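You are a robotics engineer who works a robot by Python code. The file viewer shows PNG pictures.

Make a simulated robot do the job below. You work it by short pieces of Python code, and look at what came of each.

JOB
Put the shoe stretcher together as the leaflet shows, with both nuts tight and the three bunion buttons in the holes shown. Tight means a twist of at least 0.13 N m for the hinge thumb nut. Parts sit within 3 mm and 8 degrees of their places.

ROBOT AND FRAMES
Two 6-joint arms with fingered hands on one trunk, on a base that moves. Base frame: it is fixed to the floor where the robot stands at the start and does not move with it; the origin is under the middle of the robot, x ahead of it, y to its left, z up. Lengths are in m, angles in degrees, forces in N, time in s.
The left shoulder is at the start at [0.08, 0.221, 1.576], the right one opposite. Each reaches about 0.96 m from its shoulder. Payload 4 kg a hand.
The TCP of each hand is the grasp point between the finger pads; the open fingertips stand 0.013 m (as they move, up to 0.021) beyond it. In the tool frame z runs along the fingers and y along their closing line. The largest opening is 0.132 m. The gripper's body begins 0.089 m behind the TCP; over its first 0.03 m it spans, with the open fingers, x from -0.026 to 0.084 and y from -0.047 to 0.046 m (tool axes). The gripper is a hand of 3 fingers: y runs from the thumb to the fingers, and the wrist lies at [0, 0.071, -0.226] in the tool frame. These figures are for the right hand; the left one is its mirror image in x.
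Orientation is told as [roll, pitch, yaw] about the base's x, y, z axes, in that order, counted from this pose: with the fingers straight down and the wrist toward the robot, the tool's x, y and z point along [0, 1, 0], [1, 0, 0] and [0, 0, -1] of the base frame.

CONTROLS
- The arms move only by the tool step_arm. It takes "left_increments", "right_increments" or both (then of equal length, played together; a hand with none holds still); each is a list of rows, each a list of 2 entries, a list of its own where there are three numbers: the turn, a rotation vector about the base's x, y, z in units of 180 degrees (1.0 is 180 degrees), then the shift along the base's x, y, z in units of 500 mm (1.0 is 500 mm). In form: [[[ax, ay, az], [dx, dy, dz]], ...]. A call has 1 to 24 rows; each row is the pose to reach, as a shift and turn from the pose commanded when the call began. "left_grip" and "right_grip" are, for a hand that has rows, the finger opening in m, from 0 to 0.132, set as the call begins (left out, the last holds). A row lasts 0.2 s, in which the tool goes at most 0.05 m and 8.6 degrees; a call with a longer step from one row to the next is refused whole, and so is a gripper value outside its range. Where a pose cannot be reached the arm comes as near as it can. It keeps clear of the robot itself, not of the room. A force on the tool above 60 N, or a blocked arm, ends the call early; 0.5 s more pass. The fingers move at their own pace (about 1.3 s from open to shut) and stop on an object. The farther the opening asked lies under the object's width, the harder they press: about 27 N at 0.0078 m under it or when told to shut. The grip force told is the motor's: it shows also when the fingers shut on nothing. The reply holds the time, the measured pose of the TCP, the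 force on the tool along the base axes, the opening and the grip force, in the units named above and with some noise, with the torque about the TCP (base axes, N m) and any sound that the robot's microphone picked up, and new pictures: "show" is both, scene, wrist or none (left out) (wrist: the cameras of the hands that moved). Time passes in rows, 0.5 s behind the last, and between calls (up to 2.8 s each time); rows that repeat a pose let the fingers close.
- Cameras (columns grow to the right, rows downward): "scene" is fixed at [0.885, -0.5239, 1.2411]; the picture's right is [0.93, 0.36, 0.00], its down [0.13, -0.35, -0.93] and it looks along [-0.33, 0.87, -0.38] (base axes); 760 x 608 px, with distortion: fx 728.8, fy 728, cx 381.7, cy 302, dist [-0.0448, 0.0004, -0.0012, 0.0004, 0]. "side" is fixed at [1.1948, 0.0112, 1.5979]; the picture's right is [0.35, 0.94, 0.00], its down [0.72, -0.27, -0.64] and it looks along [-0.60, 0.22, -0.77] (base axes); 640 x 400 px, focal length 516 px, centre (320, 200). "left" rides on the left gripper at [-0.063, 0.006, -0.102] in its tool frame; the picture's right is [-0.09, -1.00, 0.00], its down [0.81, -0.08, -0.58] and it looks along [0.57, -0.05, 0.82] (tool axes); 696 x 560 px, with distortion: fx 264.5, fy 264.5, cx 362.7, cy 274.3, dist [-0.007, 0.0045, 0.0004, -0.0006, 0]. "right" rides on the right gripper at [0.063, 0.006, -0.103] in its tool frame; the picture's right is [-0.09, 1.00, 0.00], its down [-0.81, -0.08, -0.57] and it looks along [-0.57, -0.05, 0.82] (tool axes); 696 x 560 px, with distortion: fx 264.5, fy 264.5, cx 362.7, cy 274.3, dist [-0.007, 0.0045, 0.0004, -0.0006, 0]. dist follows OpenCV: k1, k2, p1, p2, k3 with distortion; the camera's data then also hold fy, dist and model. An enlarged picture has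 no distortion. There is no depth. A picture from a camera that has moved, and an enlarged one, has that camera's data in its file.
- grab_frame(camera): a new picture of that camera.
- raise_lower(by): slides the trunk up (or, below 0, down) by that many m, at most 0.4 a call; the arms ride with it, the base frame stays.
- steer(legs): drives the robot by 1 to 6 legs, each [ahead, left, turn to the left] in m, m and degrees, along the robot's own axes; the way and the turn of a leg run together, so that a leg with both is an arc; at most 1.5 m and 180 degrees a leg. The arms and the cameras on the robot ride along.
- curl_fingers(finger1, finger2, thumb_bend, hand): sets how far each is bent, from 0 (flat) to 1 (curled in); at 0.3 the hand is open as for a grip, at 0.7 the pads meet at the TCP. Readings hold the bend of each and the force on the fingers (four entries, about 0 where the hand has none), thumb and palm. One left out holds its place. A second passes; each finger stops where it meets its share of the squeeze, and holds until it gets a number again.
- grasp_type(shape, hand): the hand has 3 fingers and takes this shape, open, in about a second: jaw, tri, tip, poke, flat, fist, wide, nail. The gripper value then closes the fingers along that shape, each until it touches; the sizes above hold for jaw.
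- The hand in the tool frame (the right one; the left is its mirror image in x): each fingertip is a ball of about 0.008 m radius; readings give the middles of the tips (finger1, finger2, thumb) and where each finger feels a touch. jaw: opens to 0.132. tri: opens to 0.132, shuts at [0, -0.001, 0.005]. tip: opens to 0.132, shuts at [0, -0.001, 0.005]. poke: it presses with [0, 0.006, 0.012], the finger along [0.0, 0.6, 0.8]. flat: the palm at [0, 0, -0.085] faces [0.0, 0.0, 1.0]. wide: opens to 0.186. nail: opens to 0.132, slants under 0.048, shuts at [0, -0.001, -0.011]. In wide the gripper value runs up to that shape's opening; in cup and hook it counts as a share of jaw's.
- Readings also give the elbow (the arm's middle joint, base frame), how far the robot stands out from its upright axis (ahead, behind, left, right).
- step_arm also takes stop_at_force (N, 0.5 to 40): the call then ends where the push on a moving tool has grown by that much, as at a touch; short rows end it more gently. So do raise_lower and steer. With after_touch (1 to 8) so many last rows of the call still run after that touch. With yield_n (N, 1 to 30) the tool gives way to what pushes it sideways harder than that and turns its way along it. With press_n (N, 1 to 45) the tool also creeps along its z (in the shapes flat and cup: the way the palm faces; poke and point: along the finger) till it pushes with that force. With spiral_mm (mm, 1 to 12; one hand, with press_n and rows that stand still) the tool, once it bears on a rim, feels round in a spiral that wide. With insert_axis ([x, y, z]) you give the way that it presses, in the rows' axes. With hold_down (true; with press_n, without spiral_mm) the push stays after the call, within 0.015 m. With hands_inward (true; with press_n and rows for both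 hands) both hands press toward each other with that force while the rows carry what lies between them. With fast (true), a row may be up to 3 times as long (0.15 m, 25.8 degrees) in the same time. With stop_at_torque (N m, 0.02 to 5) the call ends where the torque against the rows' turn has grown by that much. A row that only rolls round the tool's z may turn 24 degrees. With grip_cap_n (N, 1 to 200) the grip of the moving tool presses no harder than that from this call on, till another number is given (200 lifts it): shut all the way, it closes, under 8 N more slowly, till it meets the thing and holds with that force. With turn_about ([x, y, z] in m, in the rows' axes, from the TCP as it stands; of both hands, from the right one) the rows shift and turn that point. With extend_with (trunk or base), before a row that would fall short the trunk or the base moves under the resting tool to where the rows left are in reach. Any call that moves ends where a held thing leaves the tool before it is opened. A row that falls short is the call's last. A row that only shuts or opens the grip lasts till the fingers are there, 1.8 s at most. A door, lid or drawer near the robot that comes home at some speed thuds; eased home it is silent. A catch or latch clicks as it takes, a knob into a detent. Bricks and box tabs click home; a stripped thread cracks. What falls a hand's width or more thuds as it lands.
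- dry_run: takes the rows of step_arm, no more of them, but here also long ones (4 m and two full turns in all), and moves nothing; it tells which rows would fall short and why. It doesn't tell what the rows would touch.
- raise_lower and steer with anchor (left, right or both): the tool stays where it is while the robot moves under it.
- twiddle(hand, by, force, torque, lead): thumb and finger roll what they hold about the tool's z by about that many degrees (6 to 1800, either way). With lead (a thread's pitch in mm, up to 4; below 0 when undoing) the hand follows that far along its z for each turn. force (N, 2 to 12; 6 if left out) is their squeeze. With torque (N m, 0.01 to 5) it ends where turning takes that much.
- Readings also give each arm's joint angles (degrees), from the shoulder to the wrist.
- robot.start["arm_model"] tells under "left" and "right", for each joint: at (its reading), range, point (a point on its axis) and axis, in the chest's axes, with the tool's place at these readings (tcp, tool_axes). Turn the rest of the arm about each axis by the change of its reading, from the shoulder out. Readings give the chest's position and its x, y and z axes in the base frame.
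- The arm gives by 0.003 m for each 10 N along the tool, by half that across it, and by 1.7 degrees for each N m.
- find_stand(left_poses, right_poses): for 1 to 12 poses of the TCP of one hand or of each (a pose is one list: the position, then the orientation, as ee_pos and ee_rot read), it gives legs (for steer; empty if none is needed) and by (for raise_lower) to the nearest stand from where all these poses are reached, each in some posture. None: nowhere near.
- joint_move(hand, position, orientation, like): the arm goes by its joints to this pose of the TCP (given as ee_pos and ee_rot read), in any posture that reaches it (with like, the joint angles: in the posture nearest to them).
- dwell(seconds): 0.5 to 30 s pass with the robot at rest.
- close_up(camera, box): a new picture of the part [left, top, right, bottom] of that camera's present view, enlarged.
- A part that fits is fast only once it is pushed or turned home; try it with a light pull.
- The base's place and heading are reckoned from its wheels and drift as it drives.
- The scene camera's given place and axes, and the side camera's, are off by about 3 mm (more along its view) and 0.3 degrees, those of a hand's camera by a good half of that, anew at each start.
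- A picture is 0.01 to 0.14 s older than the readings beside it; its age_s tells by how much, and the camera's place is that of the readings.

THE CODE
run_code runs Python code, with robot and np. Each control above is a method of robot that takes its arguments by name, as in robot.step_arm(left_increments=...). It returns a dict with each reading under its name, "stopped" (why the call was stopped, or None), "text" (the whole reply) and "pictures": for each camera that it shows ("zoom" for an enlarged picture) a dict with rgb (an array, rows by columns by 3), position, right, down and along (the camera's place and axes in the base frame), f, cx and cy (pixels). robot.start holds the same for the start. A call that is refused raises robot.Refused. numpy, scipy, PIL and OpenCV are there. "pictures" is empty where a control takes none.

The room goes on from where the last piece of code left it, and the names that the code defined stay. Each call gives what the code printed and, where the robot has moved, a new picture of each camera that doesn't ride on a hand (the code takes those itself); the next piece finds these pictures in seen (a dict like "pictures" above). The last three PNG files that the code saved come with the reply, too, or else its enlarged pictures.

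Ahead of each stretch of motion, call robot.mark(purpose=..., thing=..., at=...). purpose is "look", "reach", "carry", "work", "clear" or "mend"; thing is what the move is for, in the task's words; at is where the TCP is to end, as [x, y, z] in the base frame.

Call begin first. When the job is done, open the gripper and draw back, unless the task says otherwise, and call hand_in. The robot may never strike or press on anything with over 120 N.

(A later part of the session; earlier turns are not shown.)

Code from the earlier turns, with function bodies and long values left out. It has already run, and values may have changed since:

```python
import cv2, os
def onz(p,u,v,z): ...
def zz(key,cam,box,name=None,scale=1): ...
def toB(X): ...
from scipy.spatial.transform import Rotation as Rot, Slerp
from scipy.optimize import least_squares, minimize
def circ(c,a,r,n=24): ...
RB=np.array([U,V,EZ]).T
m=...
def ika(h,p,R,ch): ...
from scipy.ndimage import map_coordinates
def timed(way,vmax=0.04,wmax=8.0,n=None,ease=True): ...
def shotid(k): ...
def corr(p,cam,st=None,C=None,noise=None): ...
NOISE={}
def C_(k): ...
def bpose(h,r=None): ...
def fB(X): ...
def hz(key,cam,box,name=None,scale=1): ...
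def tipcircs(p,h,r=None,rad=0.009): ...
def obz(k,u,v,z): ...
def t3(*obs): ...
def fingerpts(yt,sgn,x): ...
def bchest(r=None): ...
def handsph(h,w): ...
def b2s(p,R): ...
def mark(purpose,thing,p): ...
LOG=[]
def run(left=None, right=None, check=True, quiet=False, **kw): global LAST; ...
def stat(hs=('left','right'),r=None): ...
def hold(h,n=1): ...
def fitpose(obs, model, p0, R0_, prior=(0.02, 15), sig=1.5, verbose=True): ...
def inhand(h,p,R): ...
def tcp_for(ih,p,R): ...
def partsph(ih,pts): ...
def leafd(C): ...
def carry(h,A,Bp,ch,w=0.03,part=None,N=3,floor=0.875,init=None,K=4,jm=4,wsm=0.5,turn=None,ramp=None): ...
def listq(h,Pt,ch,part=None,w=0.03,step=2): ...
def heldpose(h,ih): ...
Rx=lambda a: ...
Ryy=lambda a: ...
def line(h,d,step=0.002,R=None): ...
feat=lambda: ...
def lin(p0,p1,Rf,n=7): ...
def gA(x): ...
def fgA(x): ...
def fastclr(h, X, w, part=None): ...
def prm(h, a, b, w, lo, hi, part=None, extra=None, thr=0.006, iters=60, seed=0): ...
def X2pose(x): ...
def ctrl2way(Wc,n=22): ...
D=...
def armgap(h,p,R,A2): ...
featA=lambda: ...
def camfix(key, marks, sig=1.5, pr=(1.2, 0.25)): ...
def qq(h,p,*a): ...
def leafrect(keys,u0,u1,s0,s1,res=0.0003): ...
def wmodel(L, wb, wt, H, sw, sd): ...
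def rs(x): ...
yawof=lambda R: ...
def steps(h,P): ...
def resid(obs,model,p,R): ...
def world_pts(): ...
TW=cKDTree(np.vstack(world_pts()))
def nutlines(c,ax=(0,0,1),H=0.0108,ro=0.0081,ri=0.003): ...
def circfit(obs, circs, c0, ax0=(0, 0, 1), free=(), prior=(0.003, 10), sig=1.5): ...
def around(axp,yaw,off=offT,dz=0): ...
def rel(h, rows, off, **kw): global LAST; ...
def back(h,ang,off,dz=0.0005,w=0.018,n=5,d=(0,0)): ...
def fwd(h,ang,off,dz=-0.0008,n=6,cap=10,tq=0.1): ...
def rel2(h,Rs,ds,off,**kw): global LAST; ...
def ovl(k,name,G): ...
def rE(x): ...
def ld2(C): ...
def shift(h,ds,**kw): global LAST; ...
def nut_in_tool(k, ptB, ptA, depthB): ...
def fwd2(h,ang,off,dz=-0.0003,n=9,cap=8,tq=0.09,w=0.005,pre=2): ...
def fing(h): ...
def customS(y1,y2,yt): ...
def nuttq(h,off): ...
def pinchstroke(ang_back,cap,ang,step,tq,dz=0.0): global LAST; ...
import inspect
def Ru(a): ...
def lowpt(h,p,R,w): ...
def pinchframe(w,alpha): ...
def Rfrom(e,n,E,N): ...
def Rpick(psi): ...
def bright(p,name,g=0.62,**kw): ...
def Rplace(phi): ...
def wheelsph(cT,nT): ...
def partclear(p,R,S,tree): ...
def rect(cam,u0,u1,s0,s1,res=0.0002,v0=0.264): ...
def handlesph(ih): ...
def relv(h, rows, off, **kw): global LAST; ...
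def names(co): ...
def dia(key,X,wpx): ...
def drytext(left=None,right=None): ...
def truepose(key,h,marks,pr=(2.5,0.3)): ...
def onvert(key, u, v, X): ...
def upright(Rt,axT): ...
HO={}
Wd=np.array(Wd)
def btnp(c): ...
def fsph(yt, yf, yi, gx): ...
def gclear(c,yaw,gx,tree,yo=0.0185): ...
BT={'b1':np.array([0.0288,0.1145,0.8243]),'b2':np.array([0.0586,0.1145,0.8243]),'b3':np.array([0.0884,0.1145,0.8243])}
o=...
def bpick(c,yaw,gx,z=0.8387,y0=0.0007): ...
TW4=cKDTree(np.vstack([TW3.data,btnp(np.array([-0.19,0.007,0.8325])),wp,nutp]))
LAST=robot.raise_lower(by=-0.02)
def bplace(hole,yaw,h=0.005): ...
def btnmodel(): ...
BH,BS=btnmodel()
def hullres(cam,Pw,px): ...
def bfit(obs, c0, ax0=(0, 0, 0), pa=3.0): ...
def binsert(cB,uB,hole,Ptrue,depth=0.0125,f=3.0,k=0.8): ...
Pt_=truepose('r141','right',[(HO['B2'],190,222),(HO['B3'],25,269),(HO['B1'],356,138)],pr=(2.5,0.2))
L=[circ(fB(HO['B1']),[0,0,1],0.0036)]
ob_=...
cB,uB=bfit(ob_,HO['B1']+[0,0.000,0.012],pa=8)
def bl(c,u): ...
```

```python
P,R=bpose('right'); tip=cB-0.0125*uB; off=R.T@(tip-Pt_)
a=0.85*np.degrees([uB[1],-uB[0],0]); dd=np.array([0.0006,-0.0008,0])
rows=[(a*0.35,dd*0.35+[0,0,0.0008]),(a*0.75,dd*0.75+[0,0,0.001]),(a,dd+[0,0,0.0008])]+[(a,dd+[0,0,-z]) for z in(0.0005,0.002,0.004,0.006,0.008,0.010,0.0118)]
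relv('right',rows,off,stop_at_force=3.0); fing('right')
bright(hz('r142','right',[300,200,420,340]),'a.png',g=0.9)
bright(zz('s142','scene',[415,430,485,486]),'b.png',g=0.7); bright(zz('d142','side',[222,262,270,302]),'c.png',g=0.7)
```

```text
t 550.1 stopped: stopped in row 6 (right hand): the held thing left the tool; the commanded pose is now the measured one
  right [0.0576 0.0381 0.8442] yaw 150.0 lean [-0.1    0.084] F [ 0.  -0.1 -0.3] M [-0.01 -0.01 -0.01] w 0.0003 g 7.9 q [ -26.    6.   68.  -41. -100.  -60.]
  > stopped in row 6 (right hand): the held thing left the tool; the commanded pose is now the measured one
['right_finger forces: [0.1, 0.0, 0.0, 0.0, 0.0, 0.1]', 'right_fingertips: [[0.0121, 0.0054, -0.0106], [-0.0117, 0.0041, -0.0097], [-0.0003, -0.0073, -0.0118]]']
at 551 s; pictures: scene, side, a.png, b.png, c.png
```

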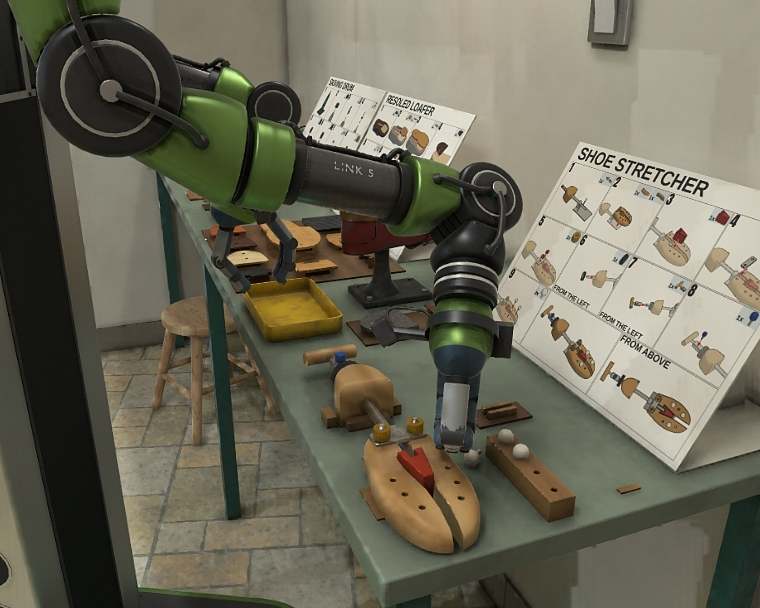

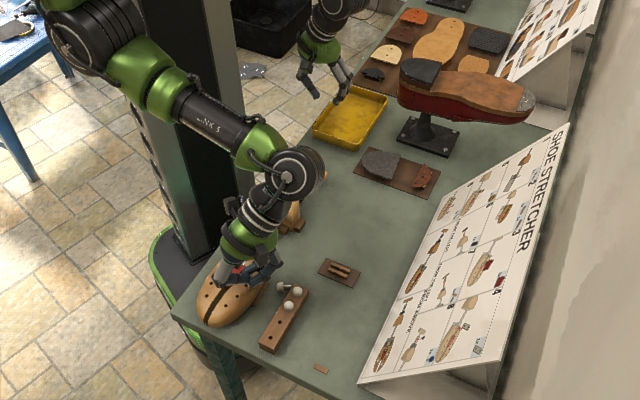

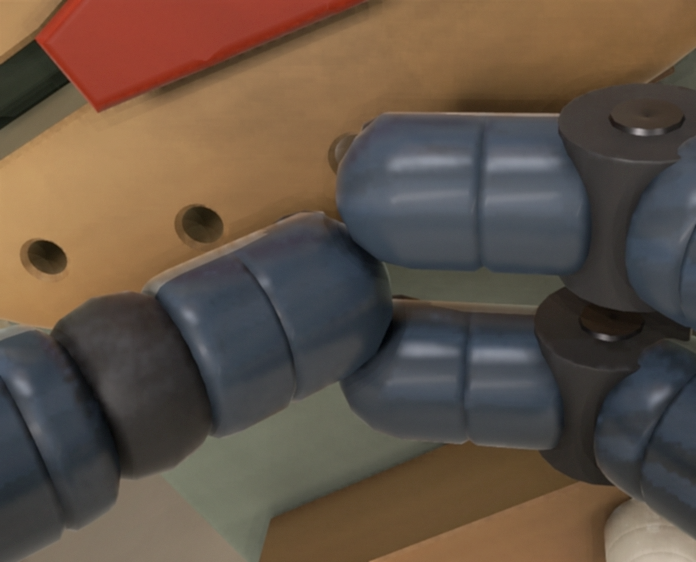

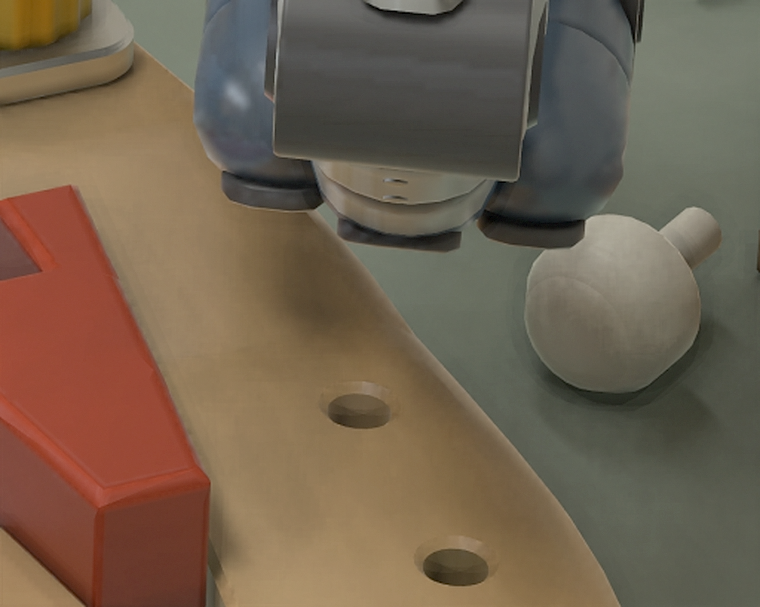

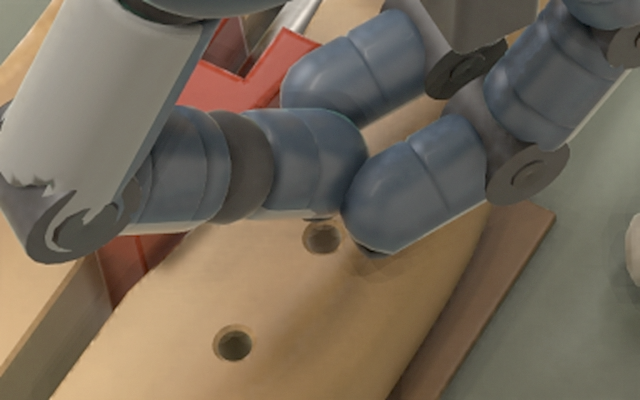

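```python
print(LAST['text'][-400:])
bright(zz('s143','scene',[445,425,515,481]),'a.png',g=0.7); bright(zz('d143','side',[258,268,306,304]),'b.png',g=0.7)
bright(hz('r143','right',[330,280,560,480]),'c.png',g=0.8)
```

```text
bout the tool's z of: [50.0, -100.0]
trunk travel left (down, up): [-0.81, 0.03]
robot x, y, heading: [0.2802, 0.0823, 15.5]
stands out: [0.494, 0.29, 0.304, 0.316]
chest position: [0.2821, 0.0866, 1.5567]
chest axes: [[0.9642, 0.2652, -0.0007], [-0.2652, 0.9642, -0.0003], [0.0006, 0.0004, 1.0]]
stopped in row 6 (right hand): the held thing left the tool; the commanded pose is now the measured one
at 552 s; pictures: a.png, b.png, c.png
```

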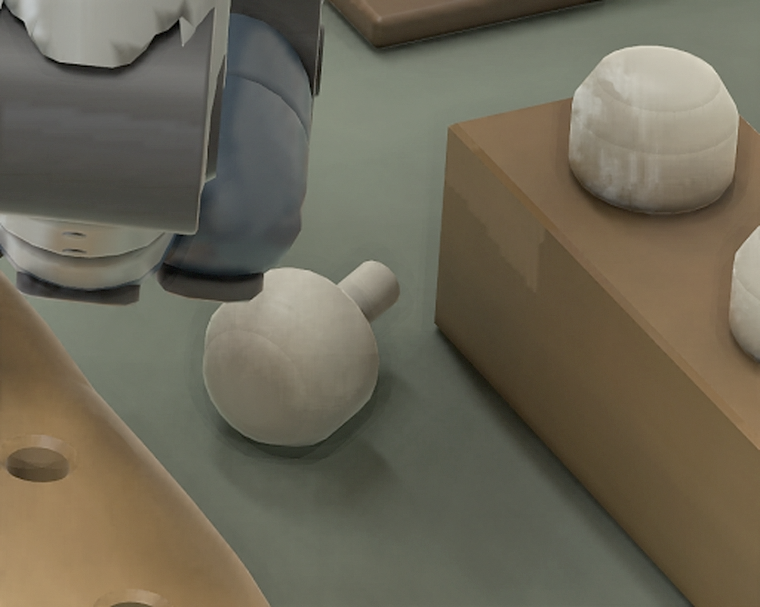

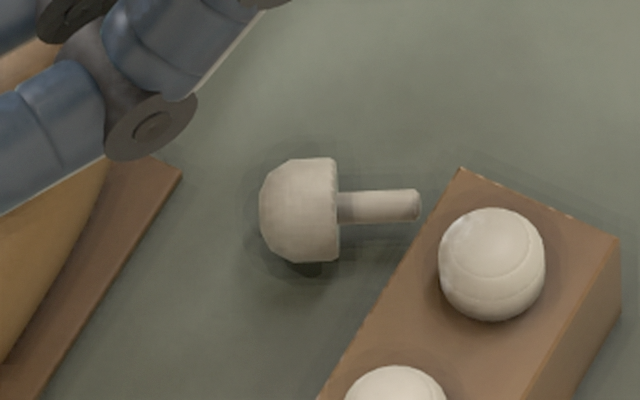

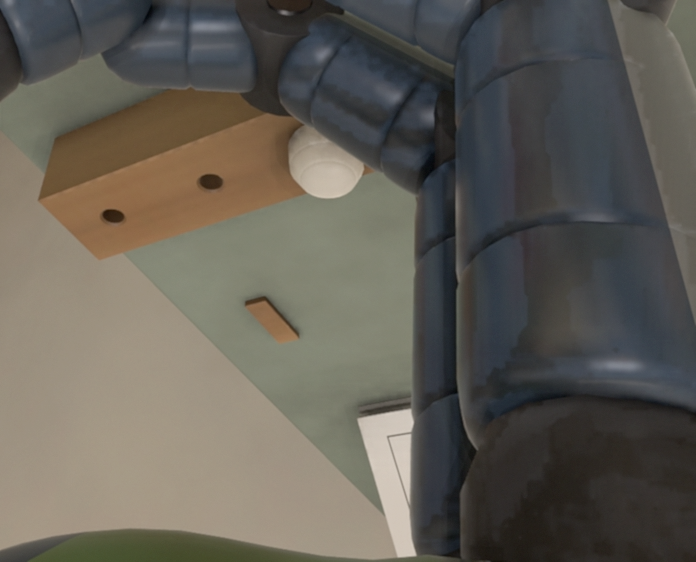

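```python
tipL=t3(('s143',381,277),('d143',419,205)); hdL=t3(('s143',291,355),('d143',305,210)); print(tipL,hdL)
def bfit2(obs,c0,R0b,pa=8.0):
    cams={o[0]:C_(o[0]) for o in obs}; O_=fB(np.zeros(3))
    def un(x): return c0+x[:3]*1e-3,R0b@Rot.from_rotvec(np.radians([x[3],x[4],0])).as_matrix()
    def res(x):
        c,Rr=un(x); r=[]
        for k,n,px in obs: r+=list(np.array(hullres(cams[k],O_+(c+(BH if n=='head' else BS)@Rr.T)@RB.T,px))/1.5)
        return np.r_[r,x[:3]/4,x[3:]/pa]
    def jac(x): return np.array([(res(x+e*0.1)-res(x-e*0.1))/0.2 for e in np.eye(5)]).T
    s=least_squares(res,np.zeros(5),jac=jac); c,Rr=un(s.x); J=jac(s.x)
    print('base',c.round(4),'up',Rr[:,2].round(3),'tip',(c-0.0128*Rr[:,2]).round(4),'sd',np.sqrt(np.diag(np.linalg.inv(J.T@J))).round(2),'res',np.abs(s.fun[:-5]).max().round(1))
    return c,Rr[:,2]
t_=np.linspace(0,2*np.pi,48,endpoint=False)
BH=np.array([[r*np.cos(a),r*np.sin(a),z] for r,z in((0.0077,0),(0.0081,0.0006),(0.0081,0.0070),(0.0067,0.0102),(0.0036,0.0122)) for a in t_]); BS=np.array([[r*np.cos(a),r*np.sin(a),z] for r,z in((0.0025,0),(0.0025,-0.0122),(0.002,-0.0128)) for a in t_])
up0=hdL[0]-tipL[0]; up0/=np.linalg.norm(up0); x0=np.cross([0,0,1.],up0); x0/=np.linalg.norm(x0)
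cL,uL=bfit2([('s143','head',[(204,365),(215,310),(290,267),(335,283),(379,360),(350,417),(290,446),(230,422)]),('s143','stem',[(341,282),(372,261),(400,288),(371,320)]),
 ('d143','head',[(259,210),(271,173),(292,158),(334,157),(339,210),(336,260),(294,263),(271,250)]),('d143','stem',[(345,192),(412,189),(420,205),(413,221),(345,224)])],tipL[0]+up0*0.0128,np.array([x0,np.cross(up0,x0),up0]).T)
print('stem az',np.degrees(np.arctan2(-uL[1],-uL[0])))
print('cradle plate corner',obz('d143',182,172,0.803),obz('d143',155,158,0.803))
import matplotlib; matplotlib.use('Agg'); import matplotlib.pyplot as plt
D=TW4.data; m=(D[:,0]>-0.08)&(D[:,0]<0.16); plt.figure(figsize=(9,8)); o=np.argsort(D[m,2]); plt.scatter(D[m,0][o],D[m,1][o],c=D[m,2][o],s=6); plt.colorbar(); plt.plot(*(cL+BH@np.array([x0,np.cross(uL,x0),uL]))[:,:2].T,'r.',ms=1); plt.plot([cL[0],cL[0]-uL[0]*0.0128],[cL[1],cL[1]-uL[1]*0.0128],'r'); plt.axis('equal'); plt.grid(); plt.savefig('a.png',dpi=80); plt.close()
```

```text
(array([0.0149, 0.0935, 0.809 ]), [0.2, 0.2]) (array([0.0241, 0.0783, 0.8095]), [0.0, 0.0])
base [0.021  0.0825 0.8085] up [ 0.508 -0.861  0.008] tip [0.0145 0.0935 0.8084] sd [0.11 0.07 0.11 0.58 0.5 ] res 3.0
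stem az 120.55113756255913
cradle plate corner [0.0239 0.0554 0.803 ] [0.0236 0.0504 0.803 ]
Traceback (most recent call last):
  File "code287", line 20, in <module>
    import matplotlib; matplotlib.use('Agg'); import matplotlib.pyplot as plt
    ^^^^^^^^^^^^^^^^^
ModuleNotFoundError: No module named 'matplotlib'
at 552 s; pictures: none, as the robot has not moved
```

```python
ch=bchest()
D=TW.data; m=(D[:,0]>-0.03)&(D[:,0]<0.16)&(D[:,1]<0.07); print(D[m].min(0),D[m].max(0),len(D),len(D[D[:,1]>0.09]))
for uu in(0.058,0.0815,0.105):
    mm=m&(abs(D[:,0]-uu)<0.003); print(uu,[(round(v,3),round(D[mm&(abs(D[:,1]-v)<0.002),2].max(),4)) for v in np.arange(-0.048,0.06,0.006) if (mm&(abs(D[:,1]-v)<0.002)).any()])
print('bench corner',obz('s127',0,0,0.8)[:0],toB(onz(corr(robot.start['pictures']['scene'],'scene'),385,592,0.8)))
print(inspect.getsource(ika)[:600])
```

```text
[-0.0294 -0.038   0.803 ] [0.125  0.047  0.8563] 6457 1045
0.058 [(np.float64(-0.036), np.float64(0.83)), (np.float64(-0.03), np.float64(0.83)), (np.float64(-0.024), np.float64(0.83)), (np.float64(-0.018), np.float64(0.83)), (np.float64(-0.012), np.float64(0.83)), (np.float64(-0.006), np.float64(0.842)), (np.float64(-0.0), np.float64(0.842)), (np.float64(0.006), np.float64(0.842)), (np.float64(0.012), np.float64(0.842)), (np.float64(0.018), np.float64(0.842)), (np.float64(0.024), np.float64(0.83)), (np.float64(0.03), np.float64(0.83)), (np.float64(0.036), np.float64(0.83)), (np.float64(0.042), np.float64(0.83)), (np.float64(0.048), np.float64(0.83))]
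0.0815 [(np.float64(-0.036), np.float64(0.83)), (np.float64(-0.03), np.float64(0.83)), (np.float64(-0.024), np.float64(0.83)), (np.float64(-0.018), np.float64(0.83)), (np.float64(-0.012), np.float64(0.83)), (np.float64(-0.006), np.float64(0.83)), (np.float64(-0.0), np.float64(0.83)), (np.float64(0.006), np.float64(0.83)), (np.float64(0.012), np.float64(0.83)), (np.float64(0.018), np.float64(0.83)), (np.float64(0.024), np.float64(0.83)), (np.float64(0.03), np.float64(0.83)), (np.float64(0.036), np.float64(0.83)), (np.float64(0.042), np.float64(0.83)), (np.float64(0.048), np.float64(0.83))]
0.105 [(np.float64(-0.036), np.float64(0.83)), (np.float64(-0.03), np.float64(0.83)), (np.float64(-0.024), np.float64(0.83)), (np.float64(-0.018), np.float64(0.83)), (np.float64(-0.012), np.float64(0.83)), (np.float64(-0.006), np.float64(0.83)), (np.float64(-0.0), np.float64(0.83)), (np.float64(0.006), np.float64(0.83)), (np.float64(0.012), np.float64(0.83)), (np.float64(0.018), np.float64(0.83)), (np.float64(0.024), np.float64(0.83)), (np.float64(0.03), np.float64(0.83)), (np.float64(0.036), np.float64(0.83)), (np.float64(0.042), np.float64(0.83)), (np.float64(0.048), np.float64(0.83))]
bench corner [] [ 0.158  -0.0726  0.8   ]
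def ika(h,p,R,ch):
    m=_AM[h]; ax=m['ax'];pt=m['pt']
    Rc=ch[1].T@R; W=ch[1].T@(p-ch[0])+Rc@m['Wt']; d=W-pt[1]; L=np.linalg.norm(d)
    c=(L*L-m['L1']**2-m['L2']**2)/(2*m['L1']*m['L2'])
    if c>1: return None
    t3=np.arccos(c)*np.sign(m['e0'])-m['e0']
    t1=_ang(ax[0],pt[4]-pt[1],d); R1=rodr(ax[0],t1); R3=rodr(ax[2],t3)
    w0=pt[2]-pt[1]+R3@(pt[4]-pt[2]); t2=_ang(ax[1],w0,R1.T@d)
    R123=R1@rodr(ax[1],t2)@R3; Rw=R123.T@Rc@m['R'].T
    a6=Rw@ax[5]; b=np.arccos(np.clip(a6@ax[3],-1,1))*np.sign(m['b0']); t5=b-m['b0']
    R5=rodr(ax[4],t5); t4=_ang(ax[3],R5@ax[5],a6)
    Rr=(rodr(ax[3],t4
at 552 s; pictures: none, as the robot has not moved
```

```python
from scipy.ndimage import distance_transform_edt
gr=0.001; g0=np.array([-0.28,-0.10,0.79]); gu=np.arange(g0[0],0.22,gr); gv=np.arange(g0[1],0.22,gr); gz=np.arange(g0[2],0.90,gr)
GU,GV=np.meshgrid(gu,gv,indexing='ij')
def polymask(pts):
    im=np.zeros(GU.shape[::-1],np.uint8); cv2.fillPoly(im,[np.round((np.array(pts)[:,:2]-g0[:2])/gr).astype(np.int32)],1); return im.T>0
def hmap(buttons):
    Hm=np.where((GU<0.162)&(GV>-0.068),0.8005,0.70)
    us=[-0.012,0.02,0.04,0.058,0.08,0.105,0.125,0.14,0.148]; hw=[0.033,0.040,0.044,0.046,0.045,0.039,0.029,0.016,0.007]
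    mk=polymask([(u,0.004+w) for u,w in zip(us,hw)]+[(u,0.004-w) for u,w in zip(us[::-1],hw[::-1])])
    dd=distance_transform_edt(mk)*gr; rr=0.008
    Hm=np.where(mk,0.8313-rr+np.sqrt(np.maximum(0,rr*rr-np.maximum(0,rr-dd)**2)),Hm)
    def box(u0,u1,v0,v1,z): 
        m=(GU>=u0)&(GU<=u1)&(GV>=v0)&(GV<=v1); Hm[m]=np.maximum(Hm[m],z)
    def cyl(c,r,z):
        m=np.hypot(GU-c[0],GV-c[1])<=r; Hm[m]=np.maximum(Hm[m],z)
    Hm[polymask(Wd)]=0.8418
    box(0.024,0.07,-0.05,0.056,0.8035); box(-0.010,0.012,-0.024,0.035,0.8425); box(-0.03,-0.01,-0.028,0.038,0.836); box(-0.095,-0.01,0.0,0.012,0.834)
    box(-0.15,-0.095,-0.028,0.041,0.853); box(-0.166,-0.152,-0.014,0.028,0.848); box(-0.24,-0.166,-0.028,0.042,0.836); cyl((-0.19,0.007),0.0072,0.845)
    for v in(-0.012,0.023): cyl((0.001,v),0.009,0.856)
    box(0.0138,0.134,0.100,0.1286,0.8243); box(-0.075,-0.03,0.125,0.19,0.816)
    for c in buttons:
        cyl(c,0.0082,c[2]+0.0075); cyl(c,0.0068,c[2]+0.0105); cyl(c,0.004,c[2]+0.0123)
    return Hm
def mksdf(buttons):
    Hm=hmap(buttons); occ=gz[None,None,:]<=Hm[:,:,None]
    return ((distance_transform_edt(~occ)-distance_transform_edt(occ)-0.5*np.sign(~occ*1.0-0.5))*gr).astype(np.float32)
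SD1=mksdf([BT['b1'],BT['b2']])
def lsd(C,SD): return map_coordinates(SD,((C-g0)/gr).T,order=1,mode='constant',cval=0.06)
def pinchf(gx,dy=0.0255):
    T_=np.array([0,-dy/2,0.0037]); F_=np.array([gx,dy/2,0.005]); e=(F_-T_)/np.linalg.norm(F_-T_)
    z=np.array([0,0,1.]); z=z-e*(z@e); z/=np.linalg.norm(z); x=np.cross(e,z); x*=-np.sign(x[0]*gx)   # x: toward the idle finger
    return (F_+T_)/2,e,z,x
def gpose(c,up,E,gx,lam,g):
    # lam>0: idle finger raised along the button's up axis
    c0,e,z,x=pinchf(gx); dn=np.cos(np.radians(lam))*z-np.sin(np.radians(lam))*x
    R=Rfrom(e,dn,E,-up); return c+g*up-R@c0,R
def hsph(gx,yo,yi):
    S=np.array(fingerpts(yo,-1,0)+fingerpts(yo,1,gx)+fingerpts(abs(yi) if False else yi,1,-gx)); S[14,3]=0.0085; S[[29,44],3]=0.0075; S[[13,28,43],3]=[0.009,0.008,0.008]; S[[27,42],3]=0.0085
    if yi<0: S[40:45,2]-=np.linspace(0,1,5)*0.3*abs(yi)
    nails=[[s*0.004,-yo-0.001,0.0125,0.0015] for s in(-1,1)]+[[gx+s*0.0035,yo-0.002,0.0128,0.0015] for s in(-1,1)]
    return np.vstack([S,nails,handsph('right',0.01)[45:]])
def geval(p,R,gx,SD,yo=0.017,yi=-0.012,chh=None):
    S=hsph(gx,yo,yi); d=lsd(p+S[:,:3]@R.T,SD)-S[:,3]; q=ika('right',p,R,chh or ch)
    tips=np.r_[13,14,28,29,45:49]; rest=np.setdiff1d(np.r_[0:30],tips)
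    return 'tips %.1f links %.1f idle %.1f body %.1f'%tuple(1e3*d[i].min() for i in(tips,rest,np.r_[30:45],np.r_[49:len(S)]))+' yaw %.0f q %s'%(yawof(R),None if q is None else q.round().astype(int).tolist())
az=lambda a:np.array([np.cos(np.radians(a)),np.sin(np.radians(a)),0])
uLh=np.array([uL[0],uL[1],0]); uLh/=np.linalg.norm(uLh)
for gx in(0.012,-0.012):
  for Ea in(30.5,210.5):
    for lam in(-75,-60,-45,45,60,75):
        p,R=gpose(cL+[0,0,0.002],uLh,az(Ea),gx,lam,0.0038)
        if R[2,2]<-0.3: print(gx,Ea,lam,geval(p,R,gx,SD1))
```

```text
0.012 30.5 45 tips 0.1 links -6.8 idle -20.0 body 12.2 yaw 10 q [11, 6, 47, 64, -88, 6]
0.012 30.5 60 tips -0.2 links 4.5 idle -10.2 body 24.0 yaw 7 q [4, 3, 60, 55, -85, 26]
0.012 30.5 75 tips -0.6 links 4.0 idle -2.3 body 24.0 yaw 5 q [-3, 4, 65, 44, -85, 44]
0.012 210.5 -75 tips -1.6 links 2.9 idle -5.5 body 24.0 yaw -173 q [-23, -1, 74, -34, -60, -82]
0.012 210.5 -60 tips -2.1 links 3.0 idle -4.1 body 24.0 yaw -171 q [-16, -7, 78, -26, -43, -84]
0.012 210.5 -45 tips -1.9 links -8.5 idle -2.2 body 5.1 yaw -166 q [-8, -11, 75, -10, -24, -95]
-0.012 30.5 -75 tips -1.6 links -11.7 idle 0.1 body 24.0 yaw 54 q [-11, 10, 60, 19, -98, 12]
-0.012 30.5 -60 tips -2.1 links -18.7 idle 5.2 body 24.0 yaw 52 q [-4, 5, 65, 27, -92, -2]
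-0.012 30.5 -45 tips -1.9 links -24.1 idle 10.3 body 18.5 yaw 47 q [3, 3, 61, 36, -87, -19]
-0.012 210.5 45 tips -0.2 links -17.4 idle -23.2 body -9.6 yaw -129 q [2, -9, 63, 118, -25, 95]
-0.012 210.5 60 tips -1.1 links -16.2 idle -12.7 body 23.6 yaw -126 q [-7, -11, 74, 52, -12, 157]
-0.012 210.5 75 tips -1.9 links -9.4 idle -4.4 body 24.0 yaw -124 q [-15, -8, 78, -10, -24, -146]
at 552 s; pictures: none, as the robot has not moved
```

```python
def gnum(p,R,gx,SD,yo=0.015,yi=-0.012,chh=None):
    S=hsph(gx,yo,yi); d=lsd(p+S[:,:3]@R.T,SD)-S[:,3]; q=ika('right',p,R,chh or ch)
    tips=np.r_[13,14,28,29,45:49]; rest=np.setdiff1d(np.r_[0:30],tips)
    return [round(1e3*float(d[i].min()),1) for i in(tips,rest,np.r_[30:45],np.r_[49:len(S)])],q
for lam in(-75,-60,-52):
    p,R=gpose(cL+[0,0,0.002],uLh,az(210.5),0.012,lam,0.0038); print('pick',lam,[gnum(p,R,0.012,SD1,0.017,yi)[0] for yi in(0.017,0.008,0.0)])
up=np.array([0,0,1.])
for n in('A2','B3','B1'):
  for lam in(-45,-60,-70):
    out=[]
    for Ea in range(0,360,15):
        p,R=gpose(HO[n],up,az(Ea),0.012,lam,0.012)
        best=None
        for yi in(0.0,-0.012,-0.025,0.06):
            d,q=gnum(p,R,0.012,SD1,0.014,yi)
            if best is None or min(d)>min(best[0]): best=(d,yi)
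        if min(best[0])>-3: out.append((Ea,best[0],best[1],None if q is None else q.round().astype(int).tolist()))
    print(n,lam); [print('    ',o) for o in out]
```

```text
pick -75 [[-1.6, 2.9, 2.6, 24.0], [-1.6, 2.9, -3.9, 24.0], [-1.6, 2.9, -4.9, 24.0]]
pick -60 [[-2.1, 3.0, 2.8, 24.0], [-2.1, 3.0, -2.4, 24.0], [-2.1, 3.0, -3.7, 24.0]]
pick -52 [[-2.1, -2.9, 3.3, 19.3], [-2.1, -2.9, -1.1, 19.3], [-2.1, -2.9, -2.7, 19.3]]
A2 -45
     (0, [2.1, 6.2, 4.1, 24.0], -0.025, [32, -18, 77, 68, -84, 15])
     (15, [2.1, 5.8, 4.4, 24.0], -0.025, [34, -11, 72, 60, -98, 10])
     (30, [2.1, 5.7, 6.5, 24.0], -0.025, [32, -3, 64, 52, -107, 4])
     (45, [2.1, 5.7, 9.2, 24.0], -0.025, [29, 5, 55, 43, -114, -5])
     (60, [2.1, 5.7, 10.7, 24.0], -0.025, [25, 14, 43, 33, -118, -15])
     (75, [2.7, 5.7, 10.9, 24.0], -0.025, [20, 25, 25, 22, -115, -27])
     (90, [1.2, 5.7, 9.5, 24.0], -0.025, None)
     (105, [-1.8, 0.2, 7.4, 24.0], -0.025, None)
     (195, [2.1, 0.0, 4.1, 24.0], -0.025, None)
     (210, [2.1, 5.1, 1.0, 24.0], -0.025, [-30, 25, 24, -57, -95, -88])
     (225, [2.1, 5.7, -2.3, 24.0], -0.025, [-35, 14, 43, -63, -91, -98])
     (255, [2.1, 2.9, 6.8, 24.0], 0.06, [-43, -3, 64, -73, -75, -109])
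     (270, [-1.2, -0.4, 6.9, 24.0], 0.06, [-44, -11, 72, -79, -63, -112])
     (285, [-2.7, -1.1, 8.8, 24.0], 0.06, [-42, -18, 77, -87, -49, -113])
     (300, [-2.2, -0.9, 10.2, 24.0], 0.06, [-35, -24, 81, -103, -30, -107])
     (315, [-0.6, 0.3, 9.6, 24.0], 0.06, [-17, -28, 83, 175, -13, -40])
     (330, [2.1, 2.7, 7.5, 24.0], 0.06, [7, -28, 83, 99, -38, 17])
     (345, [2.1, 6.6, 4.1, 24.0], -0.025, [25, -24, 81, 79, -65, 18])
A2 -60
     (0, [3.1, 4.0, 0.5, 24.0], -0.025, [40, -13, 62, 76, -92, -6])
     (15, [3.1, 2.5, 2.3, 24.0], -0.025, [41, -5, 54, 65, -103, -9])
     (30, [3.1, 2.2, 4.6, 24.0], -0.025, [38, 5, 42, 55, -111, -16])
     (45, [3.1, 2.2, 7.1, 24.0], -0.025, None)
     (60, [3.1, 2.2, 7.6, 24.0], -0.025, None)
     (75, [3.1, 2.2, 7.2, 24.0], -0.025, None)
     (90, [1.1, 2.2, 5.5, 24.0], -0.025, None)
     (105, [-2.3, -0.5, 3.0, 24.0], -0.025, None)
     (270, [-1.8, -1.6, -0.0, 13.2], 0.06, [-50, -2, 51, -90, -76, -104])
     (285, [-2.8, -1.8, 1.7, 19.9], 0.06, [-51, -11, 60, -100, -65, -102])
     (300, [-2.0, -1.5, 2.1, 24.0], 0.06, [-46, -18, 66, -117, -51, -95])
     (315, [-0.3, 0.1, 0.6, 24.0], 0.06, [-27, -24, 68, -162, -37, -67])
     (330, [2.5, 3.2, 0.2, 24.0], -0.025, [9, -24, 69, 124, -50, -18])
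     (345, [3.1, 5.5, 0.2, 24.0], -0.025, [33, -20, 67, 91, -76, -6])
A2 -70
     (0, [3.0, 2.2, -2.3, 24.0], -0.025, [44, -6, 45, 78, -98, -21])
     (15, [3.0, 0.1, -0.0, 24.0], -0.025, [43, 4, 32, 66, -106, -26])
     (30, [3.0, -0.9, 2.6, 24.0], -0.025, None)
     (45, [3.0, -0.9, 4.7, 24.0], -0.025, None)
     (60, [3.0, -0.9, 5.1, 24.0], -0.025, None)
     (75, [3.0, -0.9, 4.7, 24.0], -0.025, None)
     (90, [1.0, -0.9, 2.1, 24.0], -0.025, None)
     (105, [-2.6, -0.9, -1.5, 24.0], -0.025, None)
     (300, [-2.0, -2.0, -2.5, 20.3], 0.06, [-51, -12, 50, -123, -66, -90])
B3 -45
     (0, [2.1, 5.8, -1.6, 24.0], 0.06, [26, -12, 72, 71, -79, 18])
     (15, [2.1, 3.3, 2.3, 24.0], 0.06, [28, -4, 65, 63, -93, 13])
     (30, [2.1, 3.2, 6.8, 24.0], 0.06, [28, 4, 56, 55, -104, 5])
     (45, [2.1, 6.2, 4.2, 24.0], -0.025, [25, 14, 42, 45, -110, -5])
     (60, [2.1, 8.6, 4.2, 24.0], -0.025, None)
     (75, [2.1, 9.0, 4.2, 24.0], -0.025, None)
     (90, [2.1, 9.0, 4.2, 24.0], -0.025, None)
     (105, [2.1, 8.9, 4.2, 24.0], -0.025, None)
     (120, [2.1, 8.0, 4.2, 24.0], -0.025, None)
     (135, [2.1, 6.9, 4.2, 24.0], -0.025, None)
     (150, [2.1, 6.2, 4.2, 24.0], -0.025, None)
     (165, [2.1, 5.8, 5.2, 24.0], -0.025, None)
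     (180, [2.1, 5.8, 7.8, 24.0], -0.025, None)
     (195, [2.1, 5.8, 10.0, 24.0], -0.025, None)
     (210, [2.2, 2.7, 10.5, 24.0], -0.025, None)
     (225, [2.6, -2.4, 9.7, 24.0], -0.025, [-31, 28, 18, -66, -84, -90])
     (255, [2.8, -1.5, 6.8, 24.0], -0.025, [-37, 3, 57, -76, -70, -110])
     (270, [2.8, 4.7, 5.3, 24.0], -0.025, [-37, -5, 66, -82, -57, -114])
     (285, [2.8, 5.8, 4.6, 24.0], -0.025, [-34, -12, 73, -90, -42, -115])
     (300, [2.3, 5.8, 4.4, 24.0], -0.025, [-26, -18, 78, -108, -22, -106])
     (315, [2.1, 5.8, 1.5, 24.0], -0.025, [-12, -21, 80, 149, -11, -16])
     (330, [2.1, 5.8, -0.5, 24.0], -0.025, [5, -21, 80, 96, -36, 21])
     (345, [2.1, 5.8, -1.2, 24.0], 0.06, [18, -18, 77, 81, -60, 22])
B3 -60
     (15, [3.2, 2.1, -0.1, 24.0], 0.06, [34, 2, 46, 70, -98, -8])
     (30, [3.2, 3.3, -0.1, 24.0], 0.06, [33, 16, 26, 58, -105, -18])
     (45, [3.2, 5.3, 0.3, 24.0], -0.025, None)
     (60, [3.2, 6.5, 0.3, 24.0], -0.025, None)
     (75, [3.2, 7.5, 0.3, 24.0], -0.025, None)
     (90, [3.2, 7.7, 0.3, 24.0], -0.025, None)
     (105, [3.2, 7.0, 0.3, 24.0], -0.025, None)
     (120, [3.2, 6.1, 0.3, 24.0], -0.025, None)
     (135, [3.2, 4.8, 0.4, 24.0], -0.025, None)
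     (150, [3.2, 3.5, 1.7, 24.0], -0.025, None)
     (165, [3.2, 2.4, 3.3, 24.0], -0.025, None)
     (180, [3.2, 2.3, 5.2, 24.0], -0.025, None)
     (195, [3.2, 2.3, 6.7, 24.0], -0.025, None)
     (210, [3.2, 1.8, 6.9, 24.0], -0.025, None)
     (270, [3.2, -0.3, 0.4, 4.9], -0.025, [-43, 4, 44, -96, -70, -102])
     (285, [3.2, 2.3, -1.7, 3.7], -0.025, [-41, -6, 55, -107, -58, -101])
B3 -70
     (135, [3.1, 3.3, -2.8, 24.0], -0.025, None)
     (150, [3.1, 1.3, -1.0, 20.7], -0.025, None)
     (165, [3.1, -0.1, 1.0, 17.0], -0.025, None)
     (180, [3.1, -0.8, 2.8, 15.7], -0.025, None)
     (195, [3.1, -0.8, 0.9, 6.9], -0.025, None)
     (210, [3.1, -0.8, 4.3, 5.3], -0.025, None)
B1 -45
     (105, [-2.9, -1.0, -2.9, 24.0], -0.012, None)
     (120, [-1.0, -0.1, -2.9, 24.0], -0.012, None)
     (135, [1.8, 2.6, 4.0, 24.0], -0.025, None)
     (150, [2.1, 6.9, 4.1, 24.0], -0.025, None)
     (165, [2.1, 6.7, 4.1, 24.0], -0.025, None)
     (180, [2.1, 6.1, 4.1, 24.0], -0.025, None)
     (195, [2.1, 5.8, 5.3, 24.0], -0.025, None)
     (210, [2.1, 1.4, 7.8, 24.0], -0.025, None)
B1 -60
     (135, [1.9, 3.2, 0.2, 24.0], -0.025, None)
     (150, [3.1, 6.4, 0.2, 24.0], -0.025, None)
     (165, [3.1, 4.6, 0.3, 24.0], -0.025, None)
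     (180, [3.1, 3.2, 1.5, 24.0], -0.025, None)
     (195, [3.1, 2.3, 3.4, 24.0], -0.025, None)
     (210, [2.2, -2.2, 6.0, 24.0], -0.025, None)
B1 -70
     (165, [3.0, 3.1, -2.8, 15.9], -0.025, None)
     (180, [3.0, 1.0, -2.0, 15.3], -0.025, None)
     (195, [3.0, -0.6, -1.1, 11.6], -0.025, None)
at 552 s; pictures: none, as the robot has not moved
```

```python
SD0=mksdf([])
SDb1=mksdf([BT['b1']]); SDb2=mksdf([BT['b2']])
def scan(name,c,gx,lam,g,SD,dz=0,thr=(-3.5,-1,0,3),yo=0.015,yi=0.0,step=15):
    chh=(ch[0]-np.array([0,0,dz]),ch[1]); out=[]
    for Ea in range(0,360,step):
        p,R=gpose(c,up,az(Ea),gx,lam,g); d,q=gnum(p,R,gx,SD,yo,yi,chh)
        if all(a>b for a,b in zip(d,thr)) and q is not None and abs(q[4])<114 and abs(q[5])<170: out.append((Ea,d,q.round().astype(int).tolist()))
    print(name,'gx',gx,'lam',lam,'dz',dz); [print('    ',o) for o in out]
for lam in(60,):
  for gx in(0.012,-0.012):
    for dz in(0.06,):
        scan('pick b1',BT['b1'],gx,lam,0.008,SDb2,dz); scan('pick b2',BT['b2'],gx,lam,0.008,SDb1,dz)
        scan('B1',HO['B1'],gx,lam,0.013,SD0,dz); scan('B3',HO['B3'],gx,lam,0.013,SD0,dz)
```

```text
pick b1 gx 0.012 lam 60 dz 0.06
     (90, [-2.0, 1.3, 11.5, 19.1], [-41, 30, 28, -24, -103, 61])
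     (105, [-2.5, 2.2, 9.6, 22.0], [-44, 17, 49, -34, -105, 47])
     (120, [-2.5, -0.6, 8.6, 15.4], [-45, 8, 63, -42, -100, 34])
     (270, [-1.7, 2.1, 13.9, 15.8], [6, 19, 47, 56, -67, 165])
     (285, [-2.2, 3.0, 13.9, 15.1], [4, 33, 22, 55, -70, 150])
pick b2 gx 0.012 lam 60 dz 0.06
     (90, [-2.0, 1.3, 13.9, 9.5], [-38, 28, 32, -27, -104, 58])
     (105, [-2.5, 1.5, 13.9, 13.6], [-40, 16, 52, -36, -104, 44])
     (270, [-1.7, 2.1, 11.5, 24.0], [9, 23, 41, 56, -68, 162])
B1 gx 0.012 lam 60 dz 0.06
     (180, [2.5, 2.3, 18.9, 24.0], [-12, -28, 97, -46, -31, -30])
     (195, [2.5, 2.3, 18.9, 24.0], [4, -26, 96, 4, -20, -97])
     (210, [1.2, 2.3, 18.9, 24.0], [14, -21, 93, 42, -32, -147])
     (225, [-0.1, 2.3, 18.9, 24.0], [19, -14, 88, 51, -47, -166])
     (270, [-1.8, 2.4, 18.9, 24.0], [16, 8, 64, 52, -78, 165])
     (285, [-0.8, 2.5, 18.9, 24.0], [12, 16, 53, 50, -84, 156])
     (300, [0.8, 3.8, 18.3, 24.0], [8, 24, 40, 46, -89, 146])
     (315, [2.5, 5.7, 16.0, 24.0], [3, 36, 20, 42, -88, 133])
B3 gx 0.012 lam 60 dz 0.06
     (90, [2.6, 2.4, 19.0, 6.2], [-34, 5, 68, -32, -113, 47])
     (135, [2.6, 2.4, 19.0, 8.6], [-33, -17, 90, -51, -83, 15])
     (150, [2.6, 2.4, 19.0, 24.0], [-25, -23, 94, -55, -65, 3])
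     (165, [2.6, 2.4, 19.0, 24.0], [-12, -26, 96, -53, -43, -16])
     (180, [2.6, 2.4, 19.0, 24.0], [4, -26, 96, -28, -23, -57])
     (195, [2.7, 2.4, 19.0, 24.0], [17, -23, 94, 28, -24, -127])
     (210, [2.9, 3.1, 19.0, 24.0], [24, -17, 90, 47, -39, -157])
     (255, [2.7, 6.3, 19.0, 24.0], [25, 5, 68, 53, -74, 170])
     (270, [2.6, 6.2, 19.0, 24.0], [21, 13, 57, 51, -81, 161])
     (285, [2.6, 5.3, 19.0, 24.0], [17, 22, 45, 48, -86, 151])
     (300, [2.6, 4.4, 19.0, 24.0], [13, 32, 28, 44, -88, 139])
pick b1 gx -0.012 lam 60 dz 0.06
     (240, [-2.5, 2.6, 8.6, 24.0], [-42, 29, 30, -55, -70, -154])
     (255, [-2.2, 3.0, 9.6, 24.0], [-44, 17, 50, -56, -65, -168])
     (285, [-1.9, 0.1, 13.7, 24.0], [-44, -1, 73, -52, -45, 168])
     (315, [-2.2, 0.0, 13.9, 21.7], [-34, -13, 85, -13, -22, 108])
     (330, [-2.5, 1.6, 13.9, 7.3], [-23, -16, 87, 35, -26, 47])
     (345, [-2.5, 0.6, 13.9, 3.3], [-11, -16, 87, 53, -45, 15])
pick b2 gx -0.012 lam 60 dz 0.06
     (240, [-2.5, 2.6, 13.9, 24.0], [-38, 27, 34, -56, -69, -157])
     (285, [-1.9, 0.1, 13.9, 24.0], [-39, -2, 74, -50, -42, 163])
B1 gx -0.012 lam 60 dz 0.06
     (195, [2.5, 2.4, 14.9, 24.0], [-28, 34, 22, -42, -89, -135])
     (210, [2.3, 4.0, 17.0, 24.0], [-32, 24, 41, -47, -88, -147])
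     (225, [0.1, 2.9, 18.9, 24.0], [-37, 16, 54, -50, -84, -157])
     (240, [-1.3, 2.4, 18.9, 24.0], [-40, 8, 65, -52, -77, -166])
     (285, [-0.6, 2.4, 18.9, 24.0], [-43, -15, 88, -51, -46, 165])
     (300, [0.3, 2.4, 18.9, 24.0], [-38, -21, 93, -41, -30, 145])
B3 gx -0.012 lam 60 dz 0.06
     (30, [2.6, 1.2, 19.0, 24.0], [27, -2, 76, 39, -107, -37])
     (45, [2.6, 2.4, 19.0, 24.0], [24, 6, 67, 31, -113, -48])
     (90, [2.6, 2.4, 18.6, 24.0], [13, 32, 26, 4, -109, -84])
     (195, [2.6, 4.7, 19.0, 24.0], [-22, 30, 30, -45, -88, -140])
     (210, [2.6, 5.6, 19.0, 24.0], [-27, 21, 46, -49, -86, -152])
     (225, [2.6, 4.6, 19.0, 24.0], [-31, 13, 58, -52, -80, -161])
     (285, [2.9, 2.5, 19.0, 13.6], [-33, -18, 90, -47, -38, 156])
     (300, [2.6, 2.4, 19.0, 14.3], [-25, -23, 94, -25, -23, 123])
     (315, [2.6, 1.2, 19.0, 16.8], [-11, -26, 96, 32, -24, 51])
at 552 s; pictures: none, as the robot has not moved
```

```python
pL,RL=gpose(cL+[0,0,0.0026],uLh,az(210.5),0.012,-60,0.0037); print(pL,yawof(RL),-RL[:2,2])
for dv in((0,0,1),(0.15,-0.3,1),(0.25,-0.45,1),(0,-0.3,1),(-0.1,-0.2,1)):
    dv=np.array(dv)/np.linalg.norm(dv); print(dv.round(2),[gnum(pL+dv*s,RL,0.012,SD1,0.018,0.019)[0][:3] for s in(0,0.005,0.01,0.016,0.024,0.032)])
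for yi in(0.012,0.016,0.02,0.025,0.03,0.04): print(yi,gnum(pL,RL,0.012,SD1,0.018,yi)[0])
A=bpose('right'); hv=pL+np.array([0.15,-0.3,1])*0.030
way=[A,(A[0]+[-0.003,0.003,0.016],A[1]),((A[0]+hv)/2+[0,0,0.018],Slerp([0,1],Rot.from_matrix([A[1],RL]))(0.55).as_matrix()),(hv,RL)]
Pt=timed(way,vmax=0.02,wmax=7); 
for p,R_ in Pt: print(p.round(3),gnum(p,R_,0.012,SD1,0.008,0.008))
print(drytext(right=Pt),steps('right',Pt))
```

```text
[0.024  0.0829 0.8175] -170.54564564768515 [ 0.2936 -0.4067]
[0. 0. 1.] [[-1.8, 3.4, 4.4], [3.2, 3.8, 5.1], [3.2, 3.8, 7.4], [3.2, 5.0, 11.6], [4.5, 9.5, 18.3], [10.9, 15.7, 25.5]]
[ 0.14 -0.28  0.95] [[-1.8, 3.4, 4.4], [3.0, 5.2, 5.4], [6.0, 6.0, 7.9], [7.7, 7.5, 12.2], [10.4, 9.3, 18.9], [15.6, 10.8, 26.2]]
[ 0.22 -0.4   0.89] [[-1.8, 3.4, 4.4], [2.7, 4.7, 5.4], [7.1, 4.7, 7.9], [9.6, 5.4, 12.2], [12.1, 6.3, 19.0], [12.7, 6.7, 26.3]]
[ 0.   -0.29  0.96] [[-1.8, 3.4, 4.4], [3.0, 5.2, 5.9], [6.0, 6.3, 8.8], [7.8, 7.7, 13.3], [10.6, 9.6, 20.2], [15.9, 11.1, 27.5]]
[-0.1  -0.2   0.98] [[-1.8, 3.4, 4.4], [3.1, 4.8, 6.0], [5.1, 5.8, 8.9], [6.3, 7.8, 13.5], [8.5, 12.0, 20.4], [14.0, 14.3, 27.8]]
0.012 [-1.8, 3.4, -1.0, 24.0]
0.016 [-1.8, 3.4, 1.9, 24.0]
0.02 [-1.8, 3.4, 5.3, 24.0]
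0.025 [-1.8, 3.4, 9.9, 24.0]
0.03 [-1.8, 3.4, 14.6, 24.0]
0.04 [-1.8, 3.4, 20.4, 24.0]
[0.056 0.039 0.853] ([6.3, 13.0, 9.5, 24.0], array([ -26.0964,    7.1507,   68.1874,  -40.5319, -100.6577,  -60.4589]))
[0.053 0.043 0.861] ([14.7, 15.5, 19.3, 24.0], array([ -26.3198,    5.5761,   72.1066,  -40.395 , -100.037 ,  -62.3321]))
[0.05  0.047 0.863] ([15.9, 15.7, 23.7, 24.0], array([-25.9143,   2.1489,  77.4201, -39.5635, -94.7639, -65.1368]))
[0.048 0.05  0.863] ([16.3, 15.9, 27.1, 24.0], array([-25.006 ,  -1.0925,  81.8374, -38.3474, -88.7139, -67.9481]))
[0.045 0.053 0.864] ([16.2, 15.8, 30.4, 24.0], array([-23.6703,  -4.0349,  85.3128, -36.706 , -82.0101, -70.8826]))
[0.042 0.057 0.864] ([16.4, 15.7, 33.7, 24.0], array([-22.0225,  -6.5466,  87.7902, -34.5786, -74.8111, -74.0562]))
[0.039 0.062 0.861] ([15.8, 14.4, 35.0, 24.0], array([-20.0858,  -8.495 ,  88.8454, -31.9396, -66.9224, -77.4893]))
[0.034 0.067 0.856] ([15.2, 12.4, 29.0, 24.0], array([-17.8429,  -9.8322,  88.4516, -28.6474, -58.3913, -81.5253]))
[0.031 0.071 0.851] ([15.2, 11.5, 23.7, 24.0], array([-15.8548, -10.4398,  87.2316, -25.2792, -51.3127, -85.5811]))
[0.028 0.074 0.848] ([15.1, 10.6, 21.0, 24.0], array([-14.6743, -10.5958,  86.2339, -22.9537, -47.3131, -88.3539]))
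OK [0.01  6.706]
at 552 s; pictures: scene, side
```

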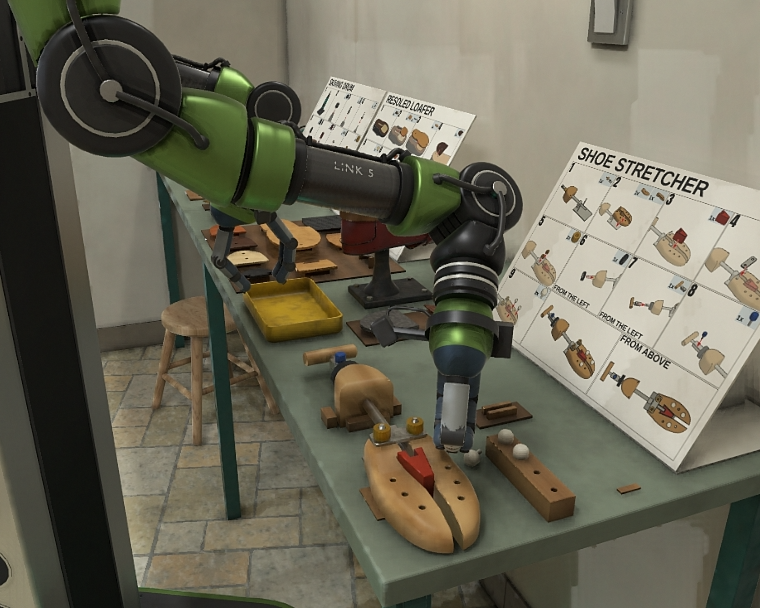

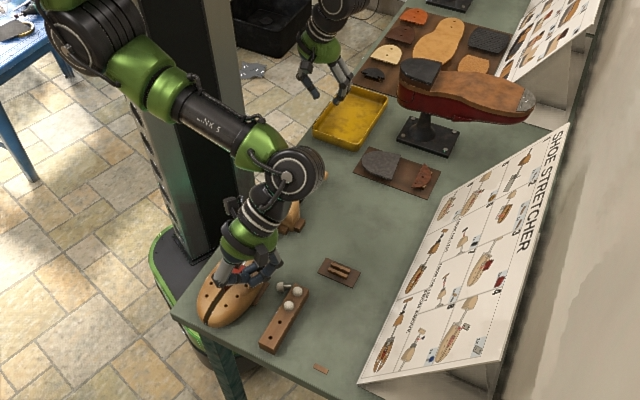

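```python
mark('mend','bunion button',pL)
run(right=Pt+[Pt[-1]],right_grip=0.02,grip_cap_n=8)
LAST=robot.curl_fingers(finger1=0.64,finger2=0.59,thumb_bend=0.64,hand='right'); LOG.append(LAST); stat(['right']); fing('right'); print(LAST['right_bend'])
p=hz('r144','right',[270,150,450,330]); T_,Cs=tipcircs(p,'right',rad=0.008)
bright(p,'a.png',g=0.8,lines=Cs+[circ(fB(cL+uL*z),RB@uL,r) for r,z in((0.0081,0.0006),(0.0081,0.007),(0.0025,-0.0122))])
bright(zz('s144','scene',[425,395,525,475]),'b.png',g=0.7); bright(zz('d144','side',[245,250,325,310]),'c.png',g=0.7)
```

```text
t 554.2 stopped: None
  right [0.0297 0.0725 0.8484] yaw -170.6 lean [ 0.288 -0.405] F [ 0.3 -0.1  0. ] M [-0.    0.03  0.  ] w 0.0209 g 0.1 q [-14. -12.  88. -23. -47. -89.]
t 555.6 stopped: None
  right [0.0295 0.0725 0.8484] yaw -170.6 lean [ 0.288 -0.406] F [ 0.1  0.3 -0.1] M [-0.01 -0.02 -0.01] w 0.0078 g 0.1 q [-14. -12.  88. -23. -47. -88.]
['right_shape: fingers', 'right_finger forces: [0.1, 0.1, 0.0, 0.0, 0.1, 0.1]', 'right_fingertips: [[0.0115, 0.0105, -0.0067], [-0.0132, 0.0122, -0.0058], [-0.0002, -0.0103, -0.0053]]']
[0.73, 0.71, 0.62]
at 556 s; pictures: scene, side, a.png, b.png, c.png
```

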